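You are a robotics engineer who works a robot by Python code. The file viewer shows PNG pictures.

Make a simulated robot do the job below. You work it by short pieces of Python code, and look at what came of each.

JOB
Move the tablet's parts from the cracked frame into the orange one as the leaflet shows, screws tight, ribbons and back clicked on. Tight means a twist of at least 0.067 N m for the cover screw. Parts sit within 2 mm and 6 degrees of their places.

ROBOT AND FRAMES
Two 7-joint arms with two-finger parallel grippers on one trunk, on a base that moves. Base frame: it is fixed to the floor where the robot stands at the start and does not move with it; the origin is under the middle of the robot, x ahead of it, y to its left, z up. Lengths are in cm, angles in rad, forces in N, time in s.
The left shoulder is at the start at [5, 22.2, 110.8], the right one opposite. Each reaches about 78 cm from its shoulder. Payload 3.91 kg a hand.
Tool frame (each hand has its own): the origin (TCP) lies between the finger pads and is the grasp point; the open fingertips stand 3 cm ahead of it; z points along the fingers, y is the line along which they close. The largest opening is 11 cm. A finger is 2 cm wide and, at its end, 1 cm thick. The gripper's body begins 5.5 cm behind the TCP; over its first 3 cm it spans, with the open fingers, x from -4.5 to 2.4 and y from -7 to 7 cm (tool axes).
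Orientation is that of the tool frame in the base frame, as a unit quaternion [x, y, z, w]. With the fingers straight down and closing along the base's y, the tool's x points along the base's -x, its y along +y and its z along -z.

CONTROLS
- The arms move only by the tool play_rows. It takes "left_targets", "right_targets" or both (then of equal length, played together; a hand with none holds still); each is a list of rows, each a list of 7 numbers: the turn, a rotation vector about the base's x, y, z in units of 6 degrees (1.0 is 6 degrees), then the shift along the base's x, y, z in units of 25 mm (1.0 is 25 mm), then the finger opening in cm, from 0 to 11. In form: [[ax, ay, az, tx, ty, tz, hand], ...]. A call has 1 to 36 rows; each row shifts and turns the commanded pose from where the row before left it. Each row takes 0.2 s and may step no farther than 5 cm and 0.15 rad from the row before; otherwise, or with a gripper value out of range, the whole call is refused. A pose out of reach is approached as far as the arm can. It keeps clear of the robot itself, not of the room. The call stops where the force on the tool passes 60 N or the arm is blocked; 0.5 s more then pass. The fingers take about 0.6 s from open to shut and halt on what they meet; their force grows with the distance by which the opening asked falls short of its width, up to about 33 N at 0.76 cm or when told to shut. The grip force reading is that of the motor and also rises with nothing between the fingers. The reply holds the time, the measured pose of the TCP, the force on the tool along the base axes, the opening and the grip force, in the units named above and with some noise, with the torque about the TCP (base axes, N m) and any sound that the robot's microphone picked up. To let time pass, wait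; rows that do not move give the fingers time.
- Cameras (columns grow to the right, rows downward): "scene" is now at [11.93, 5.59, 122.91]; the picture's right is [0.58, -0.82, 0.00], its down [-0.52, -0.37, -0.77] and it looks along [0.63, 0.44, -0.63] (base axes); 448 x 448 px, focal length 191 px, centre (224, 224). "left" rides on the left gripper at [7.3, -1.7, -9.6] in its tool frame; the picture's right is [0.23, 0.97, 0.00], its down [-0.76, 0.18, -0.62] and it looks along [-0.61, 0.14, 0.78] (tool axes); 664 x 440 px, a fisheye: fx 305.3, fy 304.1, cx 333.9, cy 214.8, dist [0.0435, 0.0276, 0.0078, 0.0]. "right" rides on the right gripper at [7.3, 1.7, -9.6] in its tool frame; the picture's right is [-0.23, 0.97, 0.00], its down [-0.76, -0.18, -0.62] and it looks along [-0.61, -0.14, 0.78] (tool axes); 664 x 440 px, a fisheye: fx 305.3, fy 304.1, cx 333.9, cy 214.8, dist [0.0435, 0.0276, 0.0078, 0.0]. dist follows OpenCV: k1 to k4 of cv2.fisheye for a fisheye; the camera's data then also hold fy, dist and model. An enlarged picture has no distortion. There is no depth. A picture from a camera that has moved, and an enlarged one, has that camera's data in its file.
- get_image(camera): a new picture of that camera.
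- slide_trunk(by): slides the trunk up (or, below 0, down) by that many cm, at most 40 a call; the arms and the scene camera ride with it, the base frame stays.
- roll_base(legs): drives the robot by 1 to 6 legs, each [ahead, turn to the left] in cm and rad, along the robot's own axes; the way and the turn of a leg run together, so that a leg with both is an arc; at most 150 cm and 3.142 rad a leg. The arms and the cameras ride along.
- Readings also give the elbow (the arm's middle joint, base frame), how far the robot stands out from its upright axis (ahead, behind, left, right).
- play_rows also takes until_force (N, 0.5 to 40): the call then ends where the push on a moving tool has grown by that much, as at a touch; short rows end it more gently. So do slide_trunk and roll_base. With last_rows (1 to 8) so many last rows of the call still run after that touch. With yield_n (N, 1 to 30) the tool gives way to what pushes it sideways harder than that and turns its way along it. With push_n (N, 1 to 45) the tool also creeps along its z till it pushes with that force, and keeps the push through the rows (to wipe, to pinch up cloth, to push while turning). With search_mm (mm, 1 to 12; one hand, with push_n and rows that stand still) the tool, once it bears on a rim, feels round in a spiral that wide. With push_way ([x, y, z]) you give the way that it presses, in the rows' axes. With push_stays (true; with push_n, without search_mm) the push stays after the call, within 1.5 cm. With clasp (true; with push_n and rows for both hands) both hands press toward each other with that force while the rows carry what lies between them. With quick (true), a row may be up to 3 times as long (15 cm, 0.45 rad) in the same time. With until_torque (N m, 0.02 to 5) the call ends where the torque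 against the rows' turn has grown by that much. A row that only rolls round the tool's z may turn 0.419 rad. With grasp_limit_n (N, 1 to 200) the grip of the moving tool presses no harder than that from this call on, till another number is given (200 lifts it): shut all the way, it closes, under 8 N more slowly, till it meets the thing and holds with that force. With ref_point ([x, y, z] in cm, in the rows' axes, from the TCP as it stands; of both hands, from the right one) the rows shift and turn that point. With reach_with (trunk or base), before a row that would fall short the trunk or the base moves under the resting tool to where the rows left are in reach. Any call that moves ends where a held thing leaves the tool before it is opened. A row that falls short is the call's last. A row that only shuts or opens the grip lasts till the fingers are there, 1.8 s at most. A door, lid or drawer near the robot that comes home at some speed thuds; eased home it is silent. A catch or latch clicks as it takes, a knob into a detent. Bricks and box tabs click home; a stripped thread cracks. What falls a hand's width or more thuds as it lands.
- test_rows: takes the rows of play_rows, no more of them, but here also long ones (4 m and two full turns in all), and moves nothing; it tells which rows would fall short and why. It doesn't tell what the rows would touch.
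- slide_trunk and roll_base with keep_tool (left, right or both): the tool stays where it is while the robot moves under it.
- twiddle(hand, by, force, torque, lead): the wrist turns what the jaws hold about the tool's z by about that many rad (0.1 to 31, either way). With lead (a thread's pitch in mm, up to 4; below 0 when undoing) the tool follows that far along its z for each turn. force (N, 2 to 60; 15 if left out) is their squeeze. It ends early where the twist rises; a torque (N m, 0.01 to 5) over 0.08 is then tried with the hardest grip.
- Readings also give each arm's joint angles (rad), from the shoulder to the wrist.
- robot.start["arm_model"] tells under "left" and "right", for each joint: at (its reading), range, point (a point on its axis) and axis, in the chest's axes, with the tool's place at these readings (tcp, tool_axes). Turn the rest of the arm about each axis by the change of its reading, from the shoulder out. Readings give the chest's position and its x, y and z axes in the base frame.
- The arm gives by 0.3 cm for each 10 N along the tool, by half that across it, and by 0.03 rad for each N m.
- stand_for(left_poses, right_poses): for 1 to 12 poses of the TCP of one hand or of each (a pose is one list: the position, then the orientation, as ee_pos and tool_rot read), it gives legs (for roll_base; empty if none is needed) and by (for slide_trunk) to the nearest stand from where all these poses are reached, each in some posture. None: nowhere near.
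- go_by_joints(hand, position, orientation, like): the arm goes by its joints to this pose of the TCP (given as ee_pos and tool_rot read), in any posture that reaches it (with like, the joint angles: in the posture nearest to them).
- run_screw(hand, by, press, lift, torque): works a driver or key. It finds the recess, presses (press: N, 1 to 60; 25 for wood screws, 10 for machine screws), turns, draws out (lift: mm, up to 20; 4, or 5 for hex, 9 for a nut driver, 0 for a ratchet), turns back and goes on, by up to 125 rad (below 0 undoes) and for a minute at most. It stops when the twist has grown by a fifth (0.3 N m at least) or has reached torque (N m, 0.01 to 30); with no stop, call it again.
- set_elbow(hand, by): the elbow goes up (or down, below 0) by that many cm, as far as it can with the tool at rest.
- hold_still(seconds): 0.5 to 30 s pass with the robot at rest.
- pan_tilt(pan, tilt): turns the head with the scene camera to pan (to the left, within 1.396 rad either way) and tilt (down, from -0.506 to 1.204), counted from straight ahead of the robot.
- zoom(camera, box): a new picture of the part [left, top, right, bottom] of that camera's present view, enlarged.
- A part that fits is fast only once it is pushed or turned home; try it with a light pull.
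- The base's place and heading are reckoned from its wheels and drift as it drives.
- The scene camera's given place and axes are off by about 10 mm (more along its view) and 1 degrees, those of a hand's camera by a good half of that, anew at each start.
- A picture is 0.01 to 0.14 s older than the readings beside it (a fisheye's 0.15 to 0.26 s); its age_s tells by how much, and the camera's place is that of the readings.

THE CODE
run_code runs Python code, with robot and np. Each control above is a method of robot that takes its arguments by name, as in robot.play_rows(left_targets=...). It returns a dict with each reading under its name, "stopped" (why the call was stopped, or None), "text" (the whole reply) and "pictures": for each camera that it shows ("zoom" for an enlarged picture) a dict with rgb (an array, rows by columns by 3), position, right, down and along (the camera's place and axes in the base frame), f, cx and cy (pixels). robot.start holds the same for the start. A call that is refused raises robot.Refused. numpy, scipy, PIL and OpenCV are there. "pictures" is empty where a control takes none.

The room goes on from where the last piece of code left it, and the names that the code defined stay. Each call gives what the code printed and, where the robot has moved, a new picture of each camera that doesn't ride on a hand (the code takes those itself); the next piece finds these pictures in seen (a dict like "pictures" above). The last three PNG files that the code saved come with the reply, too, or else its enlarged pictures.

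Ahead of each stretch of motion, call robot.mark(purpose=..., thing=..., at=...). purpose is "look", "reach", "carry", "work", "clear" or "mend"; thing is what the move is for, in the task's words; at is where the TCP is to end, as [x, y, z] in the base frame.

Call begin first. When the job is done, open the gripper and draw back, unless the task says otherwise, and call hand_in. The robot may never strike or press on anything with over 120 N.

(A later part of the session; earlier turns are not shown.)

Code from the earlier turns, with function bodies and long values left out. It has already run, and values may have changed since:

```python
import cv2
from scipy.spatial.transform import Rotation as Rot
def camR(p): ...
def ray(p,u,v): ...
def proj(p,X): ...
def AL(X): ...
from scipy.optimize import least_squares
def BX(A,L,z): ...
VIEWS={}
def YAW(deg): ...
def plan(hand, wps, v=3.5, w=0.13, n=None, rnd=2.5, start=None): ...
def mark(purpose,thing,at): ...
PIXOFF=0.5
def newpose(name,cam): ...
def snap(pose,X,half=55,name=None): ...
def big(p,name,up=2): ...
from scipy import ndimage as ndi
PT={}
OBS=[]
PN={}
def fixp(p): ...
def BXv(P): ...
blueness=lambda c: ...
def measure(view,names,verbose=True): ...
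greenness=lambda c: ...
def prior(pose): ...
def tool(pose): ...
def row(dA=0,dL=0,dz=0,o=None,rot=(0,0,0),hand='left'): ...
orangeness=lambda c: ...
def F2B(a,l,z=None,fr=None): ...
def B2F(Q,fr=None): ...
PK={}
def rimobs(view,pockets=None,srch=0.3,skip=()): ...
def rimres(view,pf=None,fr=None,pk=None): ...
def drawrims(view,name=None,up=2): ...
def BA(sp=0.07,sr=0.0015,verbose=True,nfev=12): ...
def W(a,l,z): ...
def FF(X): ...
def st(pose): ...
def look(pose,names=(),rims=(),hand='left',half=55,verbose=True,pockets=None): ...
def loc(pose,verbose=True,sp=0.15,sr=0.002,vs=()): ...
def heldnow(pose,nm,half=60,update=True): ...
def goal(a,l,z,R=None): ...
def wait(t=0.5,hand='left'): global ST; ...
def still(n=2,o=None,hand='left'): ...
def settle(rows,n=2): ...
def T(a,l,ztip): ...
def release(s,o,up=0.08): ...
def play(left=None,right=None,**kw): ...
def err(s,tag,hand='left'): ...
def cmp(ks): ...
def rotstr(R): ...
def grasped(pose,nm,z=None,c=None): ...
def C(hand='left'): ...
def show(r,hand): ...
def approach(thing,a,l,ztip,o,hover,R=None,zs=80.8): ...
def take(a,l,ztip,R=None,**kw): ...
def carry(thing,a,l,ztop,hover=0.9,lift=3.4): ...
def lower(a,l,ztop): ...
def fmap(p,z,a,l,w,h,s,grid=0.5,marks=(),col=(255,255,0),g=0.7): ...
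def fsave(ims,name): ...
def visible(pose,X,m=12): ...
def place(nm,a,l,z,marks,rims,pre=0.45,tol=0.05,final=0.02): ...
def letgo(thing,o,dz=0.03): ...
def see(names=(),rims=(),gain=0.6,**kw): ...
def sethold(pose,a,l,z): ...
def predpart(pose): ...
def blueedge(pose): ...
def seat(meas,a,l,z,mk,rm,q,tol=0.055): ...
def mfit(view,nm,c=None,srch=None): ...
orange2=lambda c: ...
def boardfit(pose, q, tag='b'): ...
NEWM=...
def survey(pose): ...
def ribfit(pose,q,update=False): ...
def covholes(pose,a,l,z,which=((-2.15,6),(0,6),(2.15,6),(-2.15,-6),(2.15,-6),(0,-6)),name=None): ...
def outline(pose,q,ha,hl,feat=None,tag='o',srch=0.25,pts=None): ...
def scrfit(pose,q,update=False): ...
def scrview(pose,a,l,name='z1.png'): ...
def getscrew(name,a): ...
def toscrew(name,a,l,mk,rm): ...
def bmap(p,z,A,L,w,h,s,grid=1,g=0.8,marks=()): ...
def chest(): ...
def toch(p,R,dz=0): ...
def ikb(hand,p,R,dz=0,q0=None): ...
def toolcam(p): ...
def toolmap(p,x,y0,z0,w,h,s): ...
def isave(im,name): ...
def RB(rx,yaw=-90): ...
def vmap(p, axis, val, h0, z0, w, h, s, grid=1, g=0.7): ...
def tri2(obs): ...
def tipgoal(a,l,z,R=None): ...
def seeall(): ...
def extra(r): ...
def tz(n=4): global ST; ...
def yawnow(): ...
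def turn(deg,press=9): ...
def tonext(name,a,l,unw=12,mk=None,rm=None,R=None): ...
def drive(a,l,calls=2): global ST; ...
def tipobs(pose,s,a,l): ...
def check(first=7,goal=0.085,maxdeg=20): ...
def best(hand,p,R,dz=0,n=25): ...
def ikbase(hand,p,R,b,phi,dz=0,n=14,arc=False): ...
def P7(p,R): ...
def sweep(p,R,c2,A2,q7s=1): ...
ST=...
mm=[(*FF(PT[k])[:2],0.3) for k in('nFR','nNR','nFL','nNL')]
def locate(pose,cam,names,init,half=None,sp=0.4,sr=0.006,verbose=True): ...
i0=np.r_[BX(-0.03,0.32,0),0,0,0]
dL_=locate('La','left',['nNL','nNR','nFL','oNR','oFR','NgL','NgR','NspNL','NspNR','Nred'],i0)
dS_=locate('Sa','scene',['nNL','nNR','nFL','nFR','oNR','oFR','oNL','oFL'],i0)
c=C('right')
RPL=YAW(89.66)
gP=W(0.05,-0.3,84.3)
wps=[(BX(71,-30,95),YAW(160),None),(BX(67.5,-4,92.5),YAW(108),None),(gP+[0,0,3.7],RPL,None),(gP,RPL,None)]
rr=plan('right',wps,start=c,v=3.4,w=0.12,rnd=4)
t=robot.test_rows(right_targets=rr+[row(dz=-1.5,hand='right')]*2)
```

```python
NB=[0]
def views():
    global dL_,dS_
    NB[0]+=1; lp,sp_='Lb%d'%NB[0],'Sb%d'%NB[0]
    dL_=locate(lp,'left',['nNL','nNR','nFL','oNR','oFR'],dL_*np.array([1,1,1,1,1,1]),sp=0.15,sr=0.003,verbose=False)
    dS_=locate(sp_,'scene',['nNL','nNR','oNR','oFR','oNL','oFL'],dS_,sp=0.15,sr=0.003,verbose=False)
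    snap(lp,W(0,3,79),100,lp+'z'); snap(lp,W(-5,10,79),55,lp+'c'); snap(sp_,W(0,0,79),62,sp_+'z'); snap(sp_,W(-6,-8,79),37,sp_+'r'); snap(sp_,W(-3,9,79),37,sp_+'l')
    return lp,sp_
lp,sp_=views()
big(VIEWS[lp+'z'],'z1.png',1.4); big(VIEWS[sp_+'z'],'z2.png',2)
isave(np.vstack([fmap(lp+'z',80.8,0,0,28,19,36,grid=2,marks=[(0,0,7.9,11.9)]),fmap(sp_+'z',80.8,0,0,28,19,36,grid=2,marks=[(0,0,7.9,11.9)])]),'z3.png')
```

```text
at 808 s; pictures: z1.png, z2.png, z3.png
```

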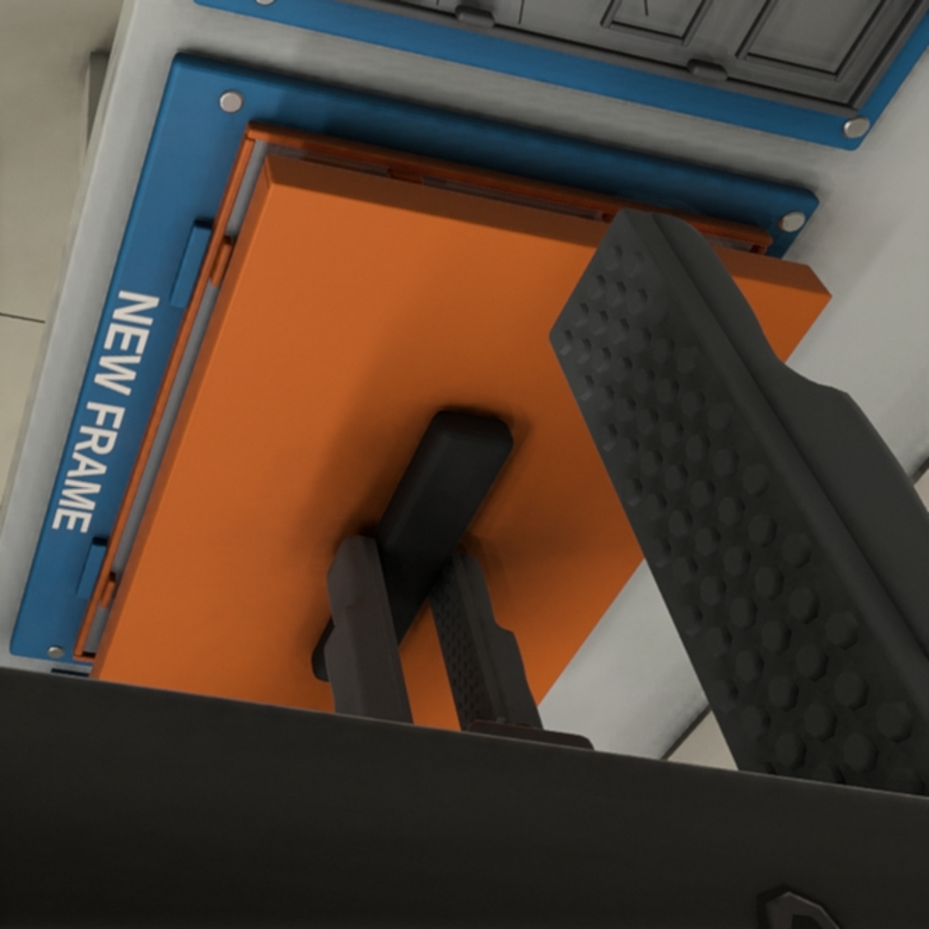

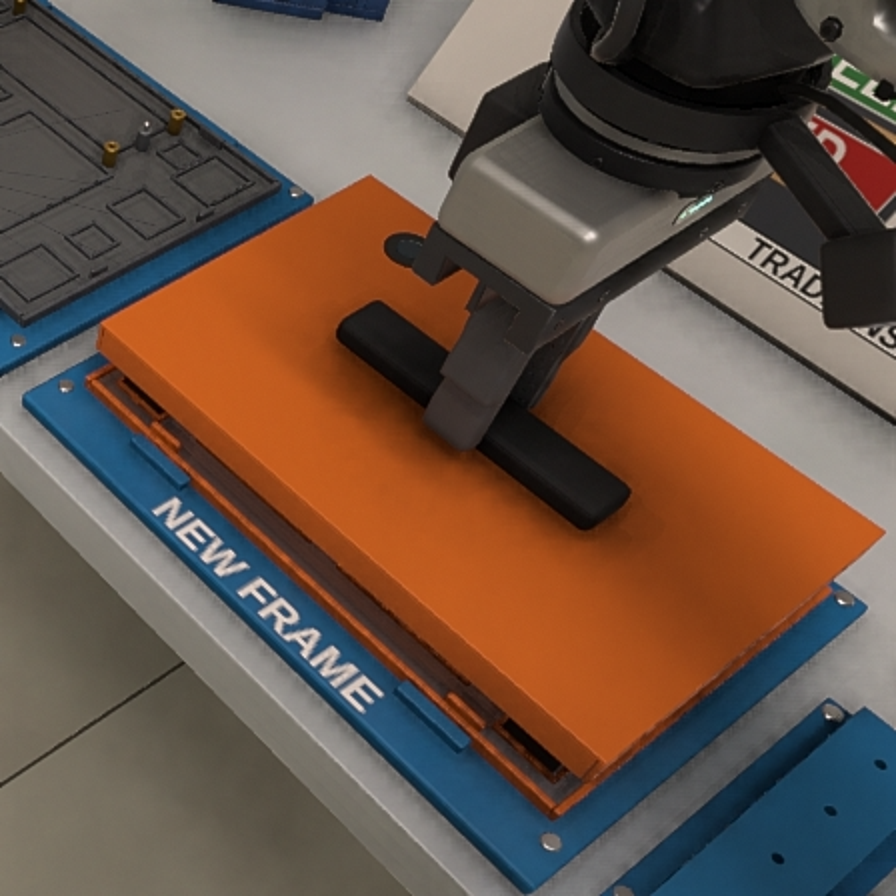

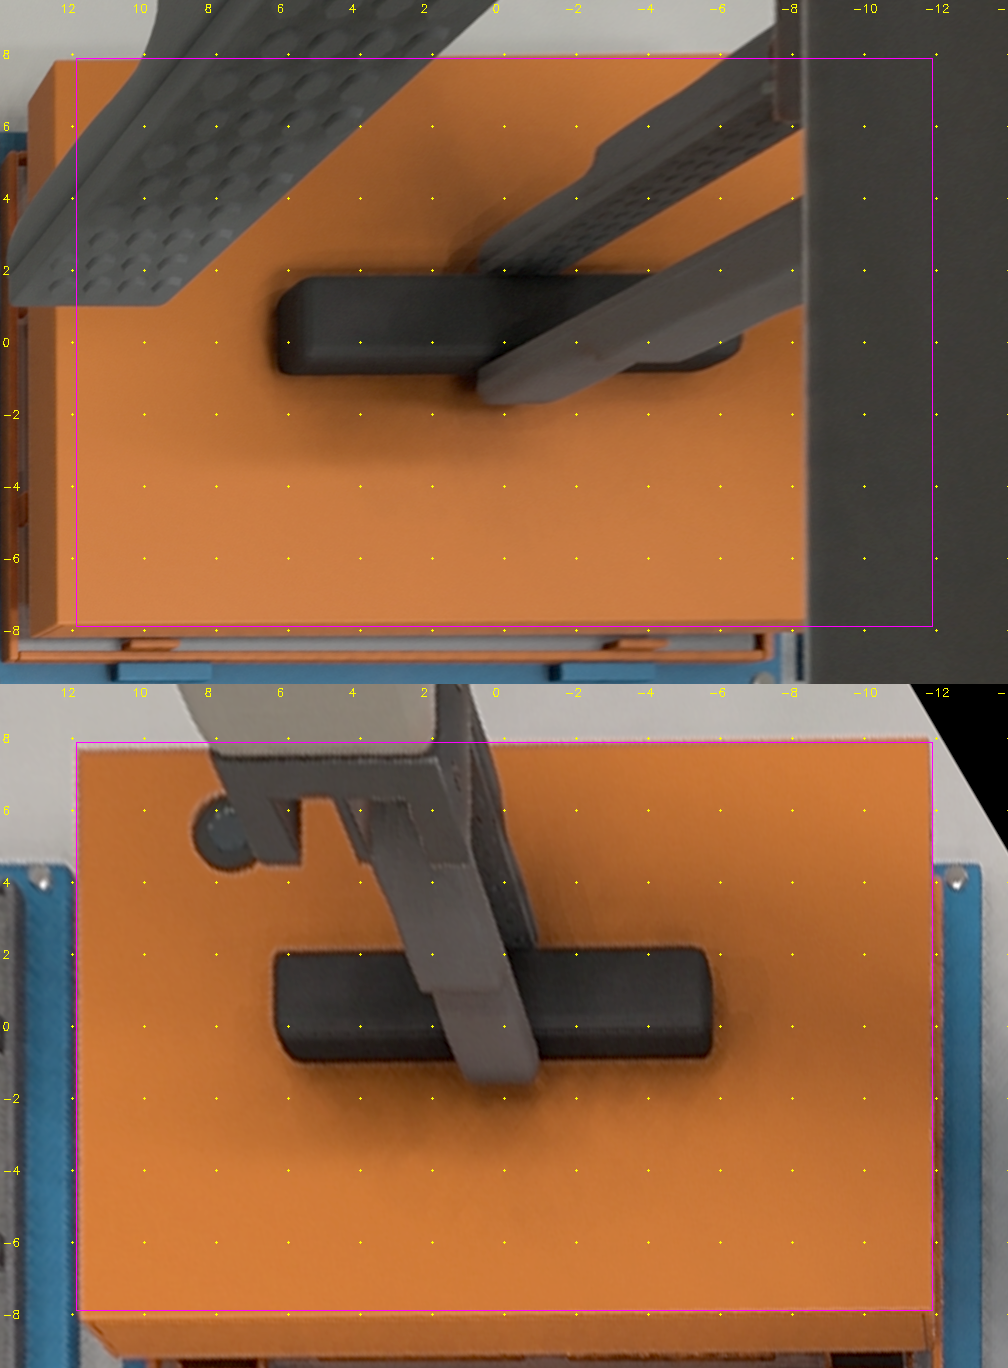

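```python
def sampv(pf,X):
    q=proj(pf,X).astype(np.float32); im=np.asarray(pf['rgb']).astype(np.float32); H,W_=im.shape[:2]
    ok=(q[...,0]>2)&(q[...,0]<W_-2)&(q[...,1]>2)&(q[...,1]<H-2)
    return cv2.remap(im,q[...,0]-PIXOFF,q[...,1]-PIXOFF,cv2.INTER_LINEAR),ok
def bpts(x,U):
    # x: a,l,ztop,yaw,rx(about a),ry(about l) in deg ; U: local coords
    R=Rot.from_euler('zxy',x[3:6],degrees=True).as_matrix(); P=U@R.T+x[:3]
    o=W(0,0,0); ea=W(1,0,0)-o; el=W(0,1,0)-o
    return o+P[...,0:1]*ea+P[...,1:2]*el+P[...,2:3]*np.array([0,0,1.0])
def isor(c): return (c[...,0]-c[...,2])/(c[...,0]+c[...,2]+1)>0.45
def bedges(view,x,dims,srch=0.3):
    pf=fixp(VIEWS[view]); ha,hl=dims[:2]; out=[]; t=np.arange(-0.6,0.601,0.02)
    for ax,sg in[(0,1),(0,-1),(1,1),(1,-1)]:
        g=hl if ax==0 else ha
        for u in np.arange(-g+0.6,g-0.5,0.8):
            U=np.zeros((len(t),7,3)); U[...,ax]=sg*((ha,hl)[ax]+t[:,None]); U[...,1-ax]=u+np.linspace(-.3,.3,7)[None]
            col,ok=sampv(pf,bpts(x,U))
            if not ok.all(): continue
            cm=col.mean(1)
            if not isor(col[:8]).all(): continue
            f=ndi.gaussian_filter1d(cm,1.5,axis=0,order=1); e=np.linalg.norm(f,axis=1); w=np.where(np.abs(t)<srch)[0]; i=w[e[w].argmax()]
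            if e[i]<1.2 or i in(w[0],w[-1]): continue
            if cm[min(i+8,len(t)-1)].max()<75 and not isor(cm[min(i+8,len(t)-1)]): continue
            d=0.5*(e[i-1]-e[i+1])/(e[i-1]-2*e[i]+e[i+1]); tt=t[i]+0.02*d
            V=np.zeros(3); V[ax]=sg*((ha,hl)[ax]+tt); V[1-ax]=u
            o,dd=ray(pf,*proj(pf,bpts(x,V))); out.append((view,ax,sg,u,o,dd))
    return out
def bfit(vs,x0,dims,free=False,srchs=(0.45,0.25,0.15)):
    x=np.array(x0,float); dims=np.array(dims,float)
    for srch in srchs:
        E=[e for v in vs for e in bedges(v,x,dims,srch)]
        def f(y):
            d=y[6:8] if free else dims; res=[]
            O=bpts(y[:6],np.zeros(3)); Ax=np.array([bpts(y[:6],np.eye(3)[k])-O for k in range(3)])
            for v,ax,sg,u,o,dd in E:
                p=O+sg*d[ax]*Ax[ax]; n=np.cross(Ax[1-ax],dd); res.append((p-o)@n/np.linalg.norm(n))
            return np.array(res)/0.02
        s=least_squares(f,np.r_[x,dims[:2]] if free else x,loss='cauchy',f_scale=1.5); x=s.x[:6]
        if free: dims=s.x[6:8]
    cnt={}
    for e,r_ in zip(E,s.fun): cnt.setdefault((e[0],e[1],e[2]),[]).append(r_*0.02)
    print('back',x.round(3),'dims',dims.round(3),{k:(len(v),round(float(np.median(v)),3)) for k,v in cnt.items()})
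    return x,dims
x0=[0.15,0.15,80.6,0.5,-1.0,0]
xb,dims=bfit([lp+'z',sp_+'z'],x0,[7.9,11.9],free=True)
xb,dims=bfit([lp+'z',sp_+'z'],xb,dims,free=True)
def overlay(view,x,dims,up=1.5,h=1.72):
    pf=fixp(VIEWS[view]); im=cv2.resize(np.asarray(pf['rgb']).astype(np.uint8),None,fx=up,fy=up,interpolation=cv2.INTER_CUBIC)
    ha,hl=dims
    for xx,zz,col in((x,0,(0,255,255)),(x,-h,(0,255,0)),(np.array([0,0,77.33,0,0,0]),0,(255,0,255))):
        U=np.array([[ha,hl,zz],[ha,-hl,zz],[-ha,-hl,zz],[-ha,hl,zz]]); q=(proj(pf,bpts(xx,U))*up-0.5)*16
        for k in range(4): cv2.circle(im,tuple(int(v) for v in q[k]),32,col,1,cv2.LINE_AA,4)
    return im
isave(overlay(lp+'z',xb,dims,1.5),'z1.png'); isave(overlay(sp_+'z',xb,dims,2.2),'z2.png')
```

```text
back [ 0.091  0.183 80.67  -0.096 -0.936  2.168] dims [ 8.261 12.106] {('Lb1z', 0, 1): (10, -0.01), ('Lb1z', 0, -1): (20, -0.007), ('Lb1z', 1, 1): (13, -0.023), ('Sb1z', 0, 1): (17, 0.007), ('Sb1z', 0, -1): (29, 0.004), ('Sb1z', 1, 1): (8, 0.028), ('Sb1z', 1, -1): (14, -0.003)}
back [ 0.088  0.177 80.673 -0.148 -0.987  2.171] dims [ 8.261 12.109] {('Lb1z', 0, 1): (10, -0.008), ('Lb1z', 0, -1): (20, -0.007), ('Lb1z', 1, 1): (13, -0.019), ('Sb1z', 0, 1): (17, 0.005), ('Sb1z', 0, -1): (29, 0.003), ('Sb1z', 1, 1): (9, 0.024), ('Sb1z', 1, -1): (13, 0.001)}
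at 808 s; pictures: z1.png, z2.png
```

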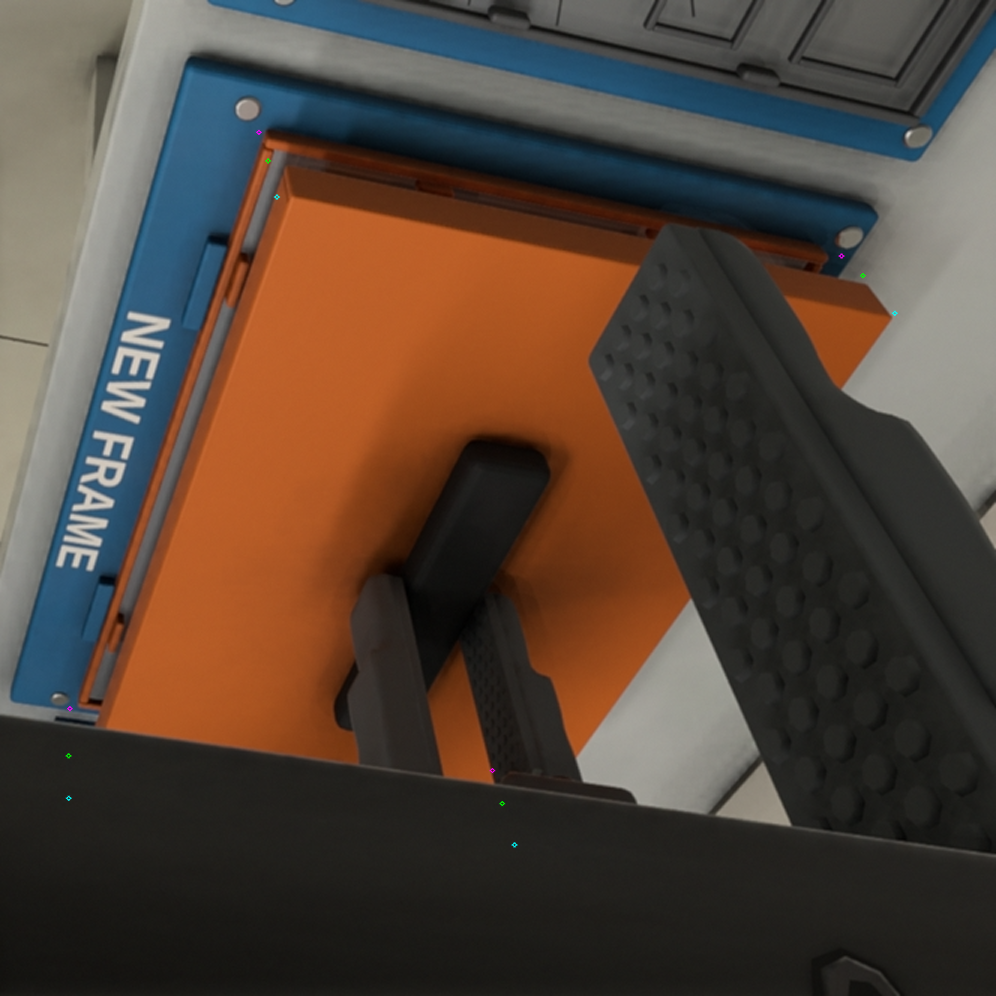

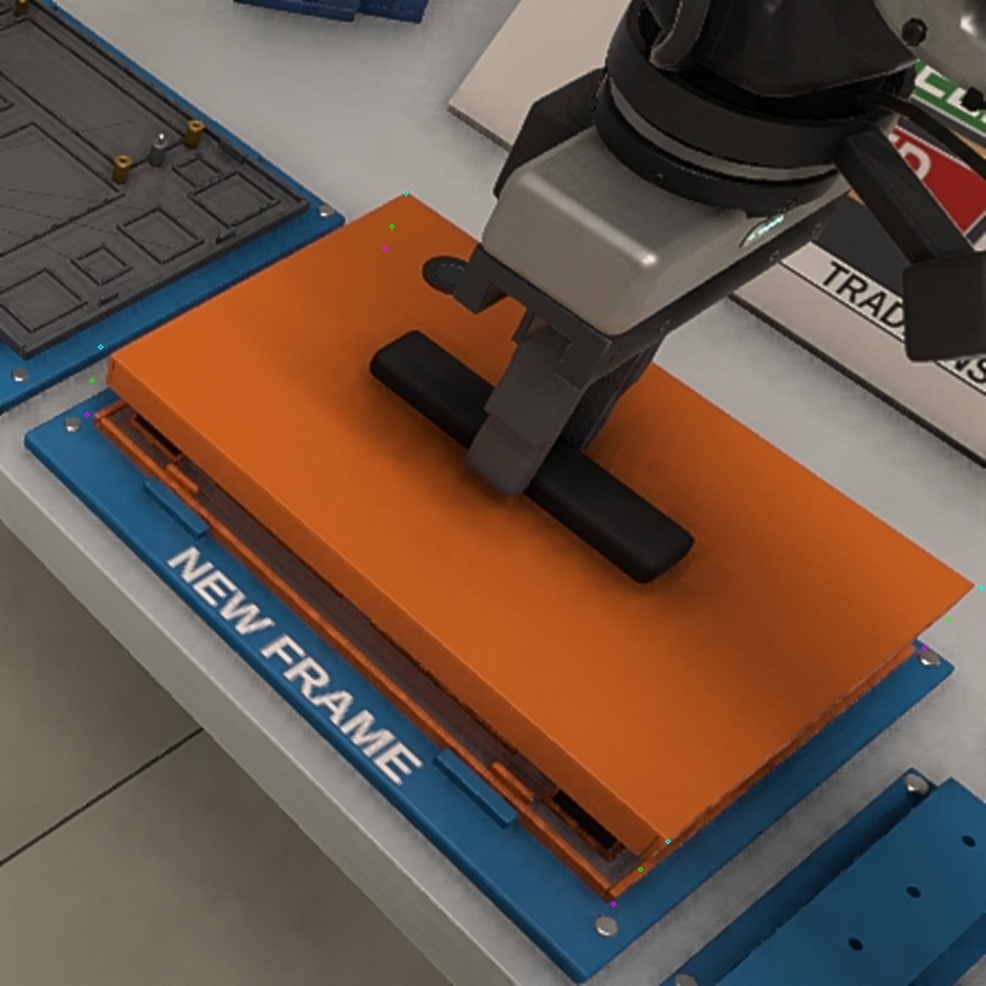

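```python
cs=[(lp+'z',273/1.4,184/1.4,(-1,1,0)),(lp+'z',267/1.4,156/1.4,(-1,1,1)),(lp+'z',831/1.4,296/1.4,(1,1,0)),(lp+'z',808/1.4,265/1.4,(1,1,1)),
    (sp_+'z',103/2,326/2,(-1,1,0)),(sp_+'z',371/2,175/2,(1,1,0)),(sp_+'z',885/2,532/2,(1,-1,0)),(sp_+'z',600/2,764/2,(-1,-1,0)),(sp_+'z',96/2,349/2,(-1,1,1))]
def f(y):
    res=[]
    for v,u,w,k in cs:
        X=bpts(y[:6],np.array([k[0]*y[6],k[1]*y[7],-k[2]*y[8]])); pf=fixp(VIEWS[v]); res.append(proj(pf,X)-[u,w])
    return np.concatenate(res)
s=least_squares(f,[0.1,0.2,80.7,0,-1,0,7.9,11.9,1.5]); print(s.x.round(3),s.fun.round(1))
xb,dims=bfit([lp+'z',sp_+'z'],s.x[:6],s.x[6:8],free=True,srchs=(0.12,0.1))
xb2,_=bfit([lp+'z',sp_+'z'],xb,[7.9,11.9],srchs=(0.12,0.1))
isave(overlay(lp+'z',xb,dims,1.5,s.x[8]),'z1.png'); isave(overlay(sp_+'z',xb,dims,2.2,s.x[8]),'z2.png')
```

```text
[ 0.392  0.186 80.244  0.229 -0.356 -0.004  7.991 11.906  1.473] [-0.5 -0.4  0.  -0.7  0.4  0.4  0.1  0.8 -0.3 -0.7  0.1  1.1 -1.4  0.2  1.6 -0.4  0.2  0.3]
back [ 0.338  0.172 80.365  0.314 -0.396 -0.411] dims [ 7.959 11.984] {('Lb1z', 0, 1): (10, -0.01), ('Lb1z', 0, -1): (25, 0.001), ('Lb1z', 1, 1): (13, -0.001), ('Sb1z', 0, 1): (19, 0.005), ('Sb1z', 0, -1): (29, -0.001), ('Sb1z', 1, 1): (1, 0.016), ('Sb1z', 1, -1): (4, -0.001)}
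back [ 0.284  0.234 80.409  0.206 -0.546 -0.821] dims [ 7.9 11.9] {('Lb1z', 0, 1): (10, 0.01), ('Lb1z', 0, -1): (25, -0.004), ('Lb1z', 1, 1): (11, -0.009), ('Sb1z', 0, 1): (18, -0.004), ('Sb1z', 0, -1): (29, 0.002), ('Sb1z', 1, 1): (4, 0.014)}
at 808 s; pictures: z1.png, z2.png
```

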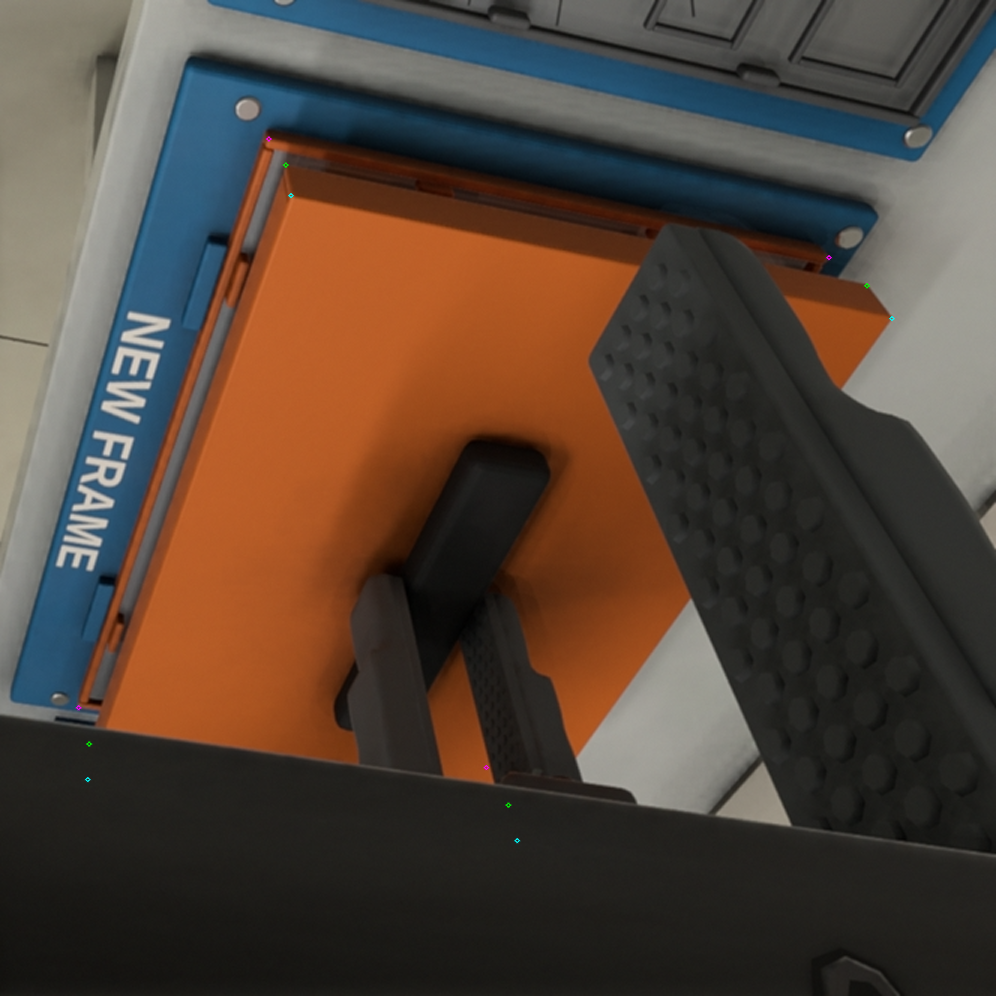

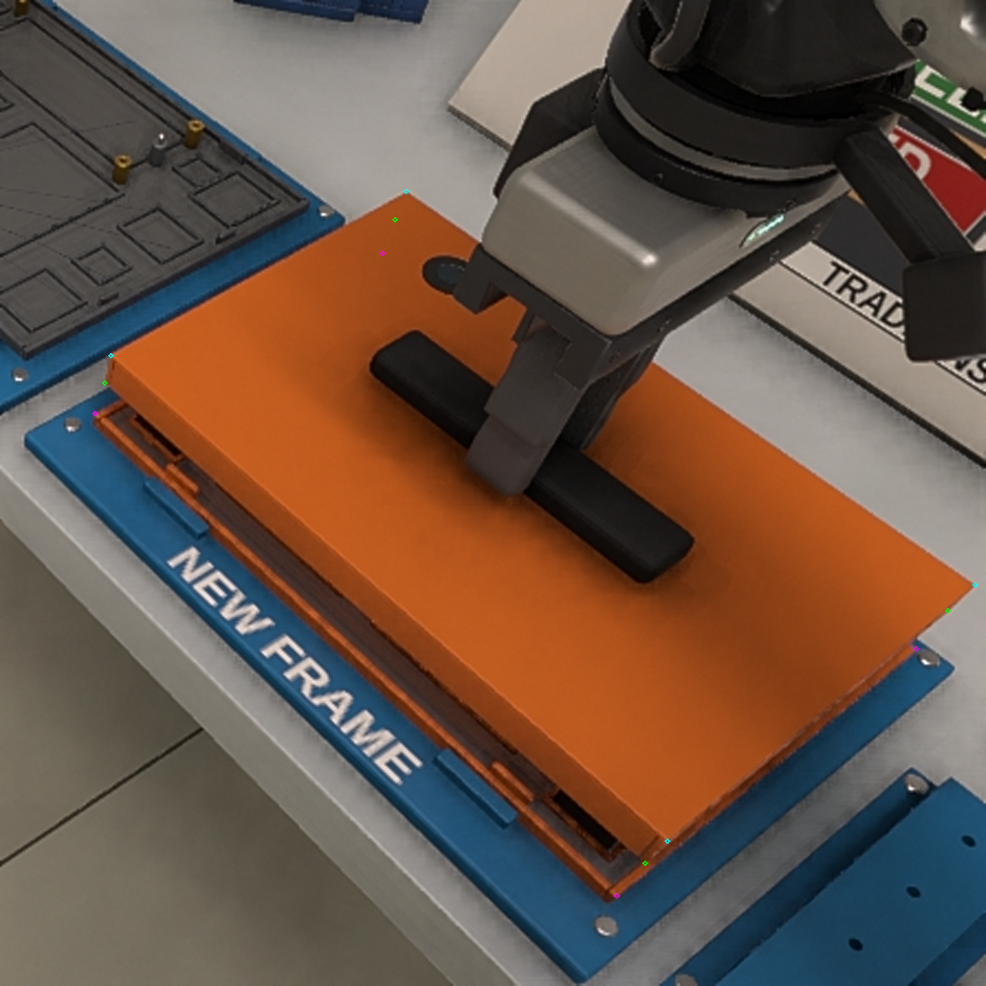

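```python
def bedges(view,x,dims,srch=0.3):
    pf=fixp(VIEWS[view]); ha,hl=dims[:2]; out=[]; t=np.arange(-0.6,0.601,0.02)
    for ax,sg in[(0,1),(0,-1),(1,1),(1,-1)]:
        g=hl if ax==0 else ha
        for u in np.arange(-g+0.6,g-0.5,0.8):
            U=np.zeros((len(t),7,3)); U[...,ax]=sg*((ha,hl)[ax]+t[:,None]); U[...,1-ax]=u+np.linspace(-.3,.3,7)[None]
            col,ok=sampv(pf,bpts(x,U))
            if not ok.all(): continue
            cm=col.mean(1)
            if not isor(col[:8]).all(): continue
            f=ndi.gaussian_filter1d(cm,1.5,axis=0,order=1); e=np.linalg.norm(f,axis=1); w=np.where(np.abs(t)<srch)[0]; i=w[e[w].argmax()]
            if e[i]<1.2 or i in(w[0],w[-1]): continue
            if view[0]=='L' and cm[min(i+8,len(t)-1)].max()<75 and not isor(cm[min(i+8,len(t)-1)]): continue
            d=0.5*(e[i-1]-e[i+1])/(e[i-1]-2*e[i]+e[i+1]); tt=t[i]+0.02*d
            V=np.zeros(3); V[ax]=sg*((ha,hl)[ax]+tt); V[1-ax]=u
            o,dd=ray(pf,*proj(pf,bpts(x,V))); out.append((view,ax,sg,u,o,dd))
    return out
xb,dims=bfit([lp+'z',sp_+'z'],[0.36,0.18,80.3,0.27,-0.38,-0.2],[7.98,11.93],free=True,srchs=(0.17,0.12))
play(right=[row(dA=-0.2,dL=-0.11,dz=-0.4,rot=(0.15,0.1,-0.13),hand='right'),row(dA=-0.07,dL=-0.04,dz=-0.4,rot=(0.1,0.05,-0.1),hand='right')]+still(3,hand='right'))
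lp,sp_=views(); newpose('R21','right'); print(FF(tool('R21')[0]),rotstr(tool('R21')[1]))
d=FF(tool('R21')[0])-FF(tool('R20')[0]); x0=xb.copy(); x0[:3]+=d; x0[3:]*=0.3
isave(overlay(lp+'z',x0,dims,1.5,1.47),'z1.png'); isave(overlay(sp_+'z',x0,dims,2.2,1.47),'z2.png')
xb2,_=bfit([lp+'z',sp_+'z'],x0,dims,srchs=(0.2,0.15,0.1))
```

```text
back [ 0.327  0.144 80.383  0.296 -0.365 -0.357] dims [ 7.961 12.035] {('Lb1z', 0, 1): (9, -0.008), ('Lb1z', 0, -1): (25, 0.006), ('Lb1z', 1, 1): (13, 0.007), ('Sb1z', 0, 1): (19, 0.004), ('Sb1z', 0, -1): (29, -0.006), ('Sb1z', 1, 1): (19, -0.006), ('Sb1z', 1, -1): (18, 0.001)}
right t 808.8 tcp [-0.06 -0.23 83.44] F [-0.01, 0.02, -1.4] T [0.02, -0.02, 0.05] open 2.33 grip 33.1 stops so far: 1
[-0.16  -0.229 83.382] [ 0.09  0.33 89.52]
back [-0.087  0.214 79.655 -0.164 -0.078  0.07 ] dims [ 7.961 12.035] {('Lb2z', 0, 1): (10, -0.02), ('Lb2z', 0, -1): (26, 0.006), ('Lb2z', 1, 1): (13, 0.013), ('Sb2z', 0, 1): (19, 0.007), ('Sb2z', 0, -1): (29, -0.006), ('Sb2z', 1, 1): (19, -0.002), ('Sb2z', 1, -1): (19, -0.005)}
at 809 s; pictures: scene, z1.png, z2.png
```

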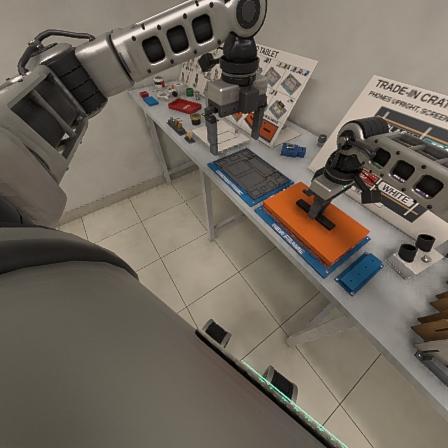

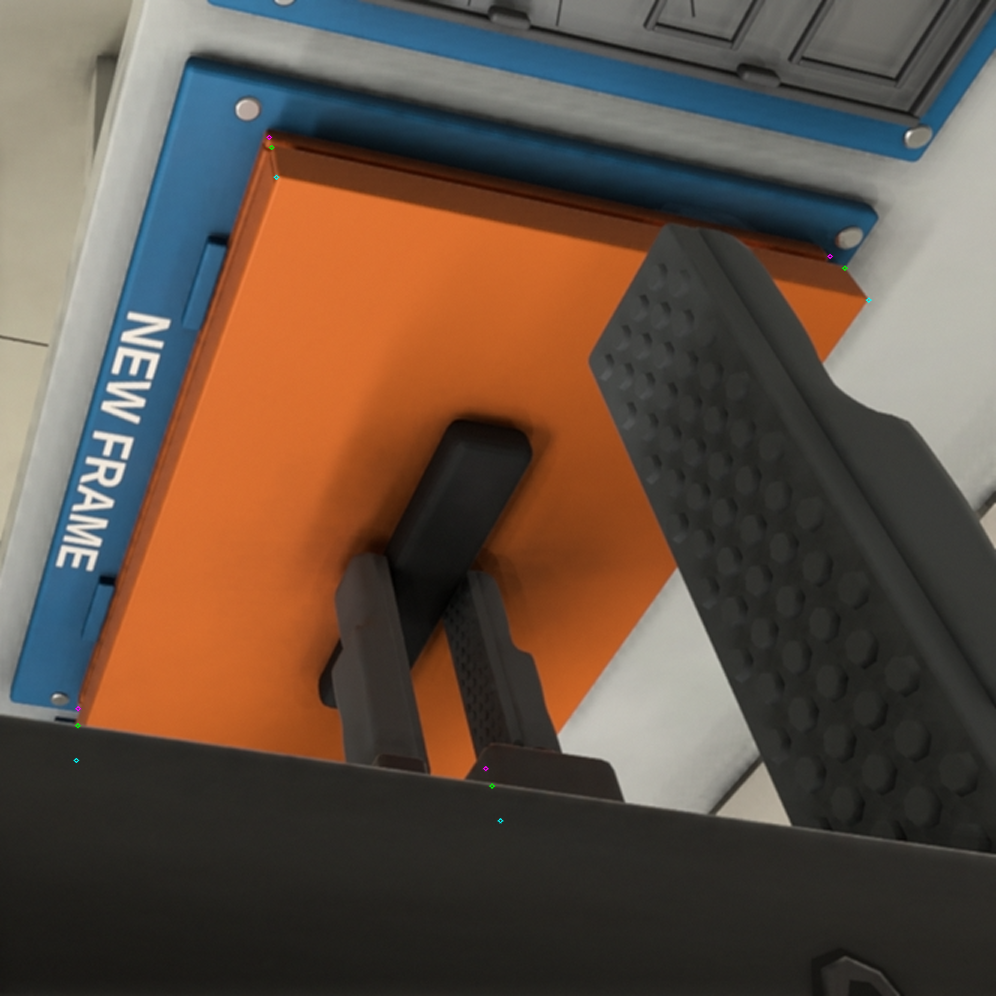

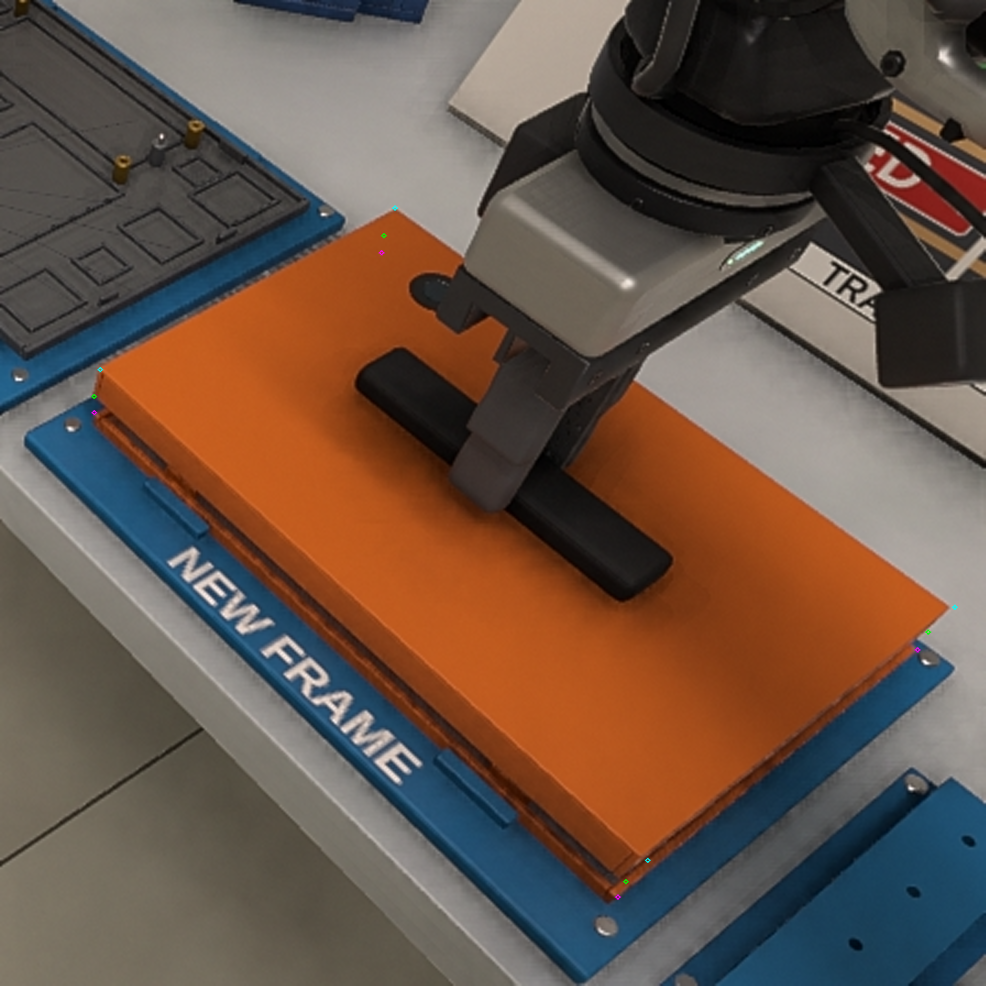

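```python
play(right=[row(dA=0.04,dL=-0.18,dz=-0.2,rot=(0,0,0.09),hand='right'),row(dz=-0.18,hand='right')]+still(3,hand='right'))
lp,sp_=views(); newpose('R22','right'); print(FF(tool('R22')[0]),rotstr(tool('R22')[1]))
d=FF(tool('R22')[0])-FF(tool('R21')[0]); x0=xb2.copy(); x0[:3]+=d
xb3,_=bfit([lp+'z',sp_+'z'],x0,dims,srchs=(0.2,0.15,0.1))
isave(overlay(lp+'z',xb3,dims,1.5,1.47),'z1.png'); isave(overlay(sp_+'z',xb3,dims,2.2,1.47),'z2.png')
```

```text
right t 809.9 tcp [ 0.04 -0.47 83.05] F [-0.03, 0.23, -0.85] T [0.0, 0.01, -0.04] open 2.33 grip 33.4 stops so far: 1
[-0.145 -0.624 83.075] [ 0.13  0.36 89.42]
back [ 0.024 -0.109 79.356 -0.196 -0.075  0.01 ] dims [ 7.961 12.035] {('Lb3z', 0, 1): (10, -0.01), ('Lb3z', 0, -1): (26, 0.007), ('Lb3z', 1, 1): (13, 0.016), ('Sb3z', 0, 1): (19, 0.006), ('Sb3z', 0, -1): (29, -0.006), ('Sb3z', 1, 1): (19, -0.0), ('Sb3z', 1, -1): (19, -0.008)}
at 810 s; pictures: scene, z1.png, z2.png
```

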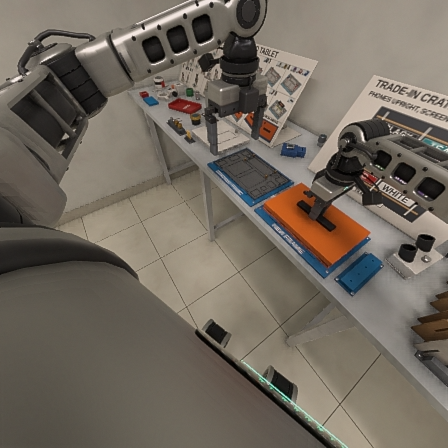

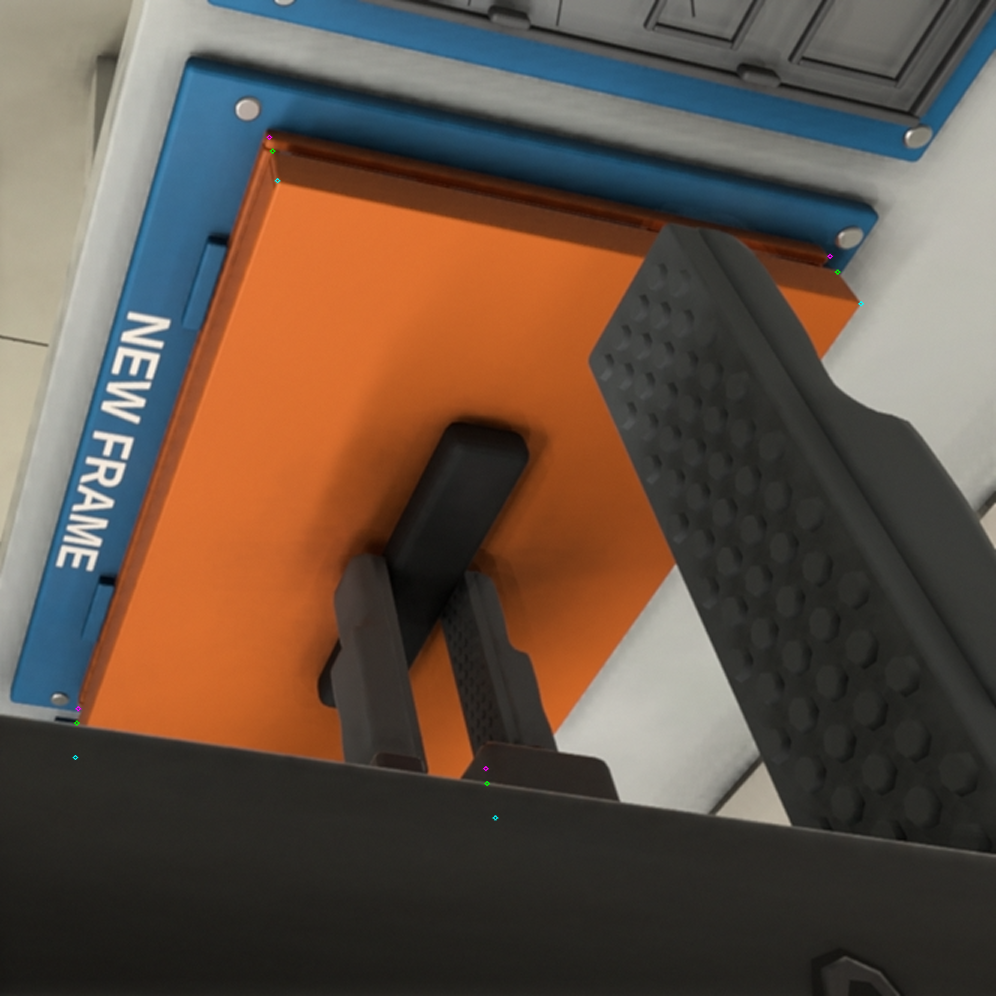

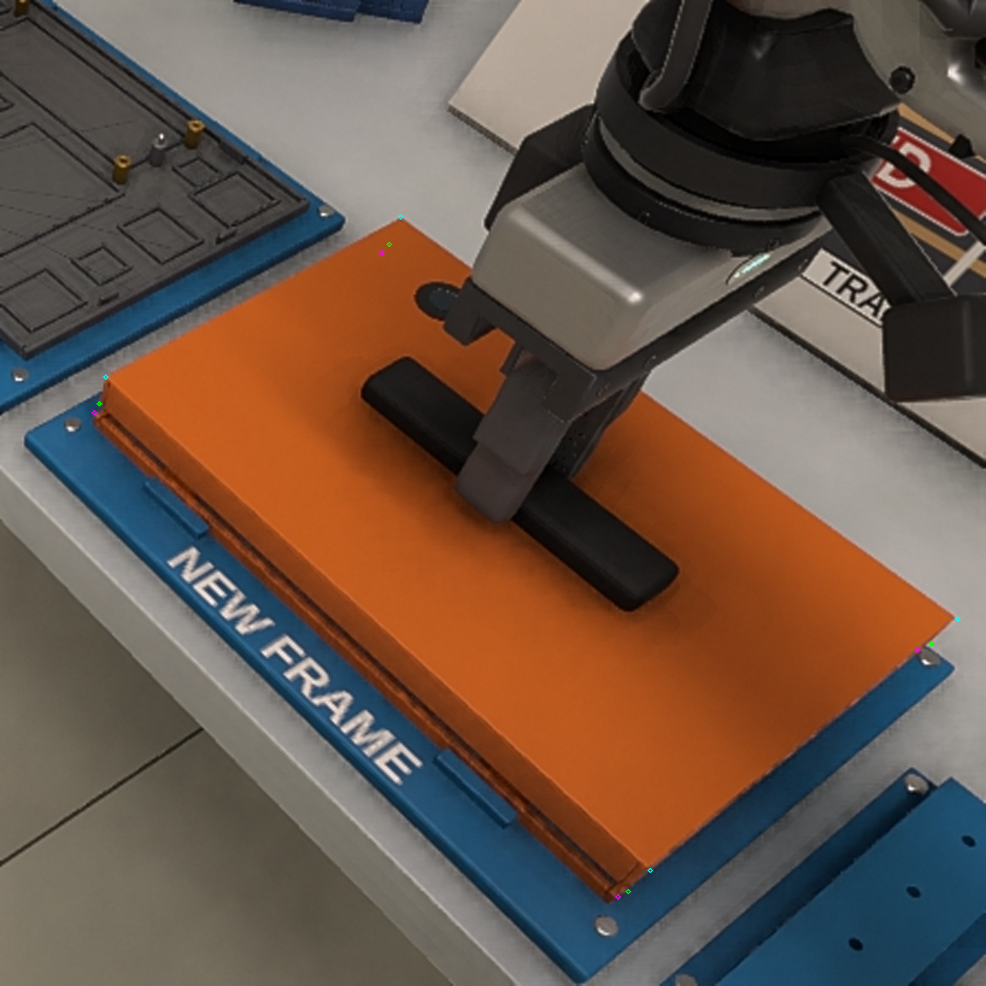

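```python
_bedges=bedges
def bedges(view,x,dims,srch=0.3): return [e for e in _bedges(view,x,dims,srch) if not(view[0]=='S' and e[1]==1 and e[2]==-1)]
xb3,d3=bfit([lp+'z',sp_+'z'],xb3+[0,0.08,0,0,0,0],[7.96,11.93],srchs=(0.15,0.1))
dims=np.array([7.96,11.93])
mark('work','orange back',W(0.0,-0.45,82.4))
r=play(right=[row(dz=-0.1,rot=(0,0,0.08),hand='right')]*2+[row(dz=-0.1,hand='right')]*7+still(2,hand='right'),until_force=6)
lp,sp_=views(); newpose('R23','right'); print(FF(tool('R23')[0]),rotstr(tool('R23')[1]))
d=FF(tool('R23')[0])-FF(tool('R22')[0]); x0=xb3.copy(); x0[2]+=d[2]
xb4,_=bfit([lp+'z',sp_+'z'],x0,dims,srchs=(0.2,0.15,0.1))
isave(overlay(lp+'z',xb4,dims,1.5,1.47),'z1.png'); isave(overlay(sp_+'z',xb4,dims,2.2,1.47),'z2.png')
```

```text
back [ 0.025 -0.013 79.355 -0.178 -0.051  0.004] dims [ 7.96 11.93] {('Lb3z', 0, 1): (11, -0.01), ('Lb3z', 0, -1): (27, 0.006), ('Lb3z', 1, 1): (13, 0.006), ('Sb3z', 0, 1): (18, 0.008), ('Sb3z', 0, -1): (29, -0.006), ('Sb3z', 1, 1): (19, -0.006)}
right t 812.1 tcp [ 0.06 -0.42 82.63] F [-0.5, 0.8, -4.1] T [0.06, 0.02, 0.06] open 2.33 grip 33.1 heard: snap | stops so far: 1 | stopped in row 8 (right hand): the force on the tool changed by as much as was asked; the commanded pose now lies on the row's line, as far along as the tool got
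[-0.051 -0.475 82.534] [ 0.26 -0.05 89.49]
back [-0.019  0.038 78.866 -0.177  0.073 -0.27 ] dims [ 7.96 11.93] {('Lb4z', 0, 1): (11, -0.01), ('Lb4z', 0, -1): (28, 0.006), ('Lb4z', 1, 1): (13, 0.004), ('Sb4z', 0, 1): (18, 0.007), ('Sb4z', 0, -1): (29, -0.007), ('Sb4z', 1, 1): (19, -0.005)}
at 812 s; pictures: scene, z1.png, z2.png
```

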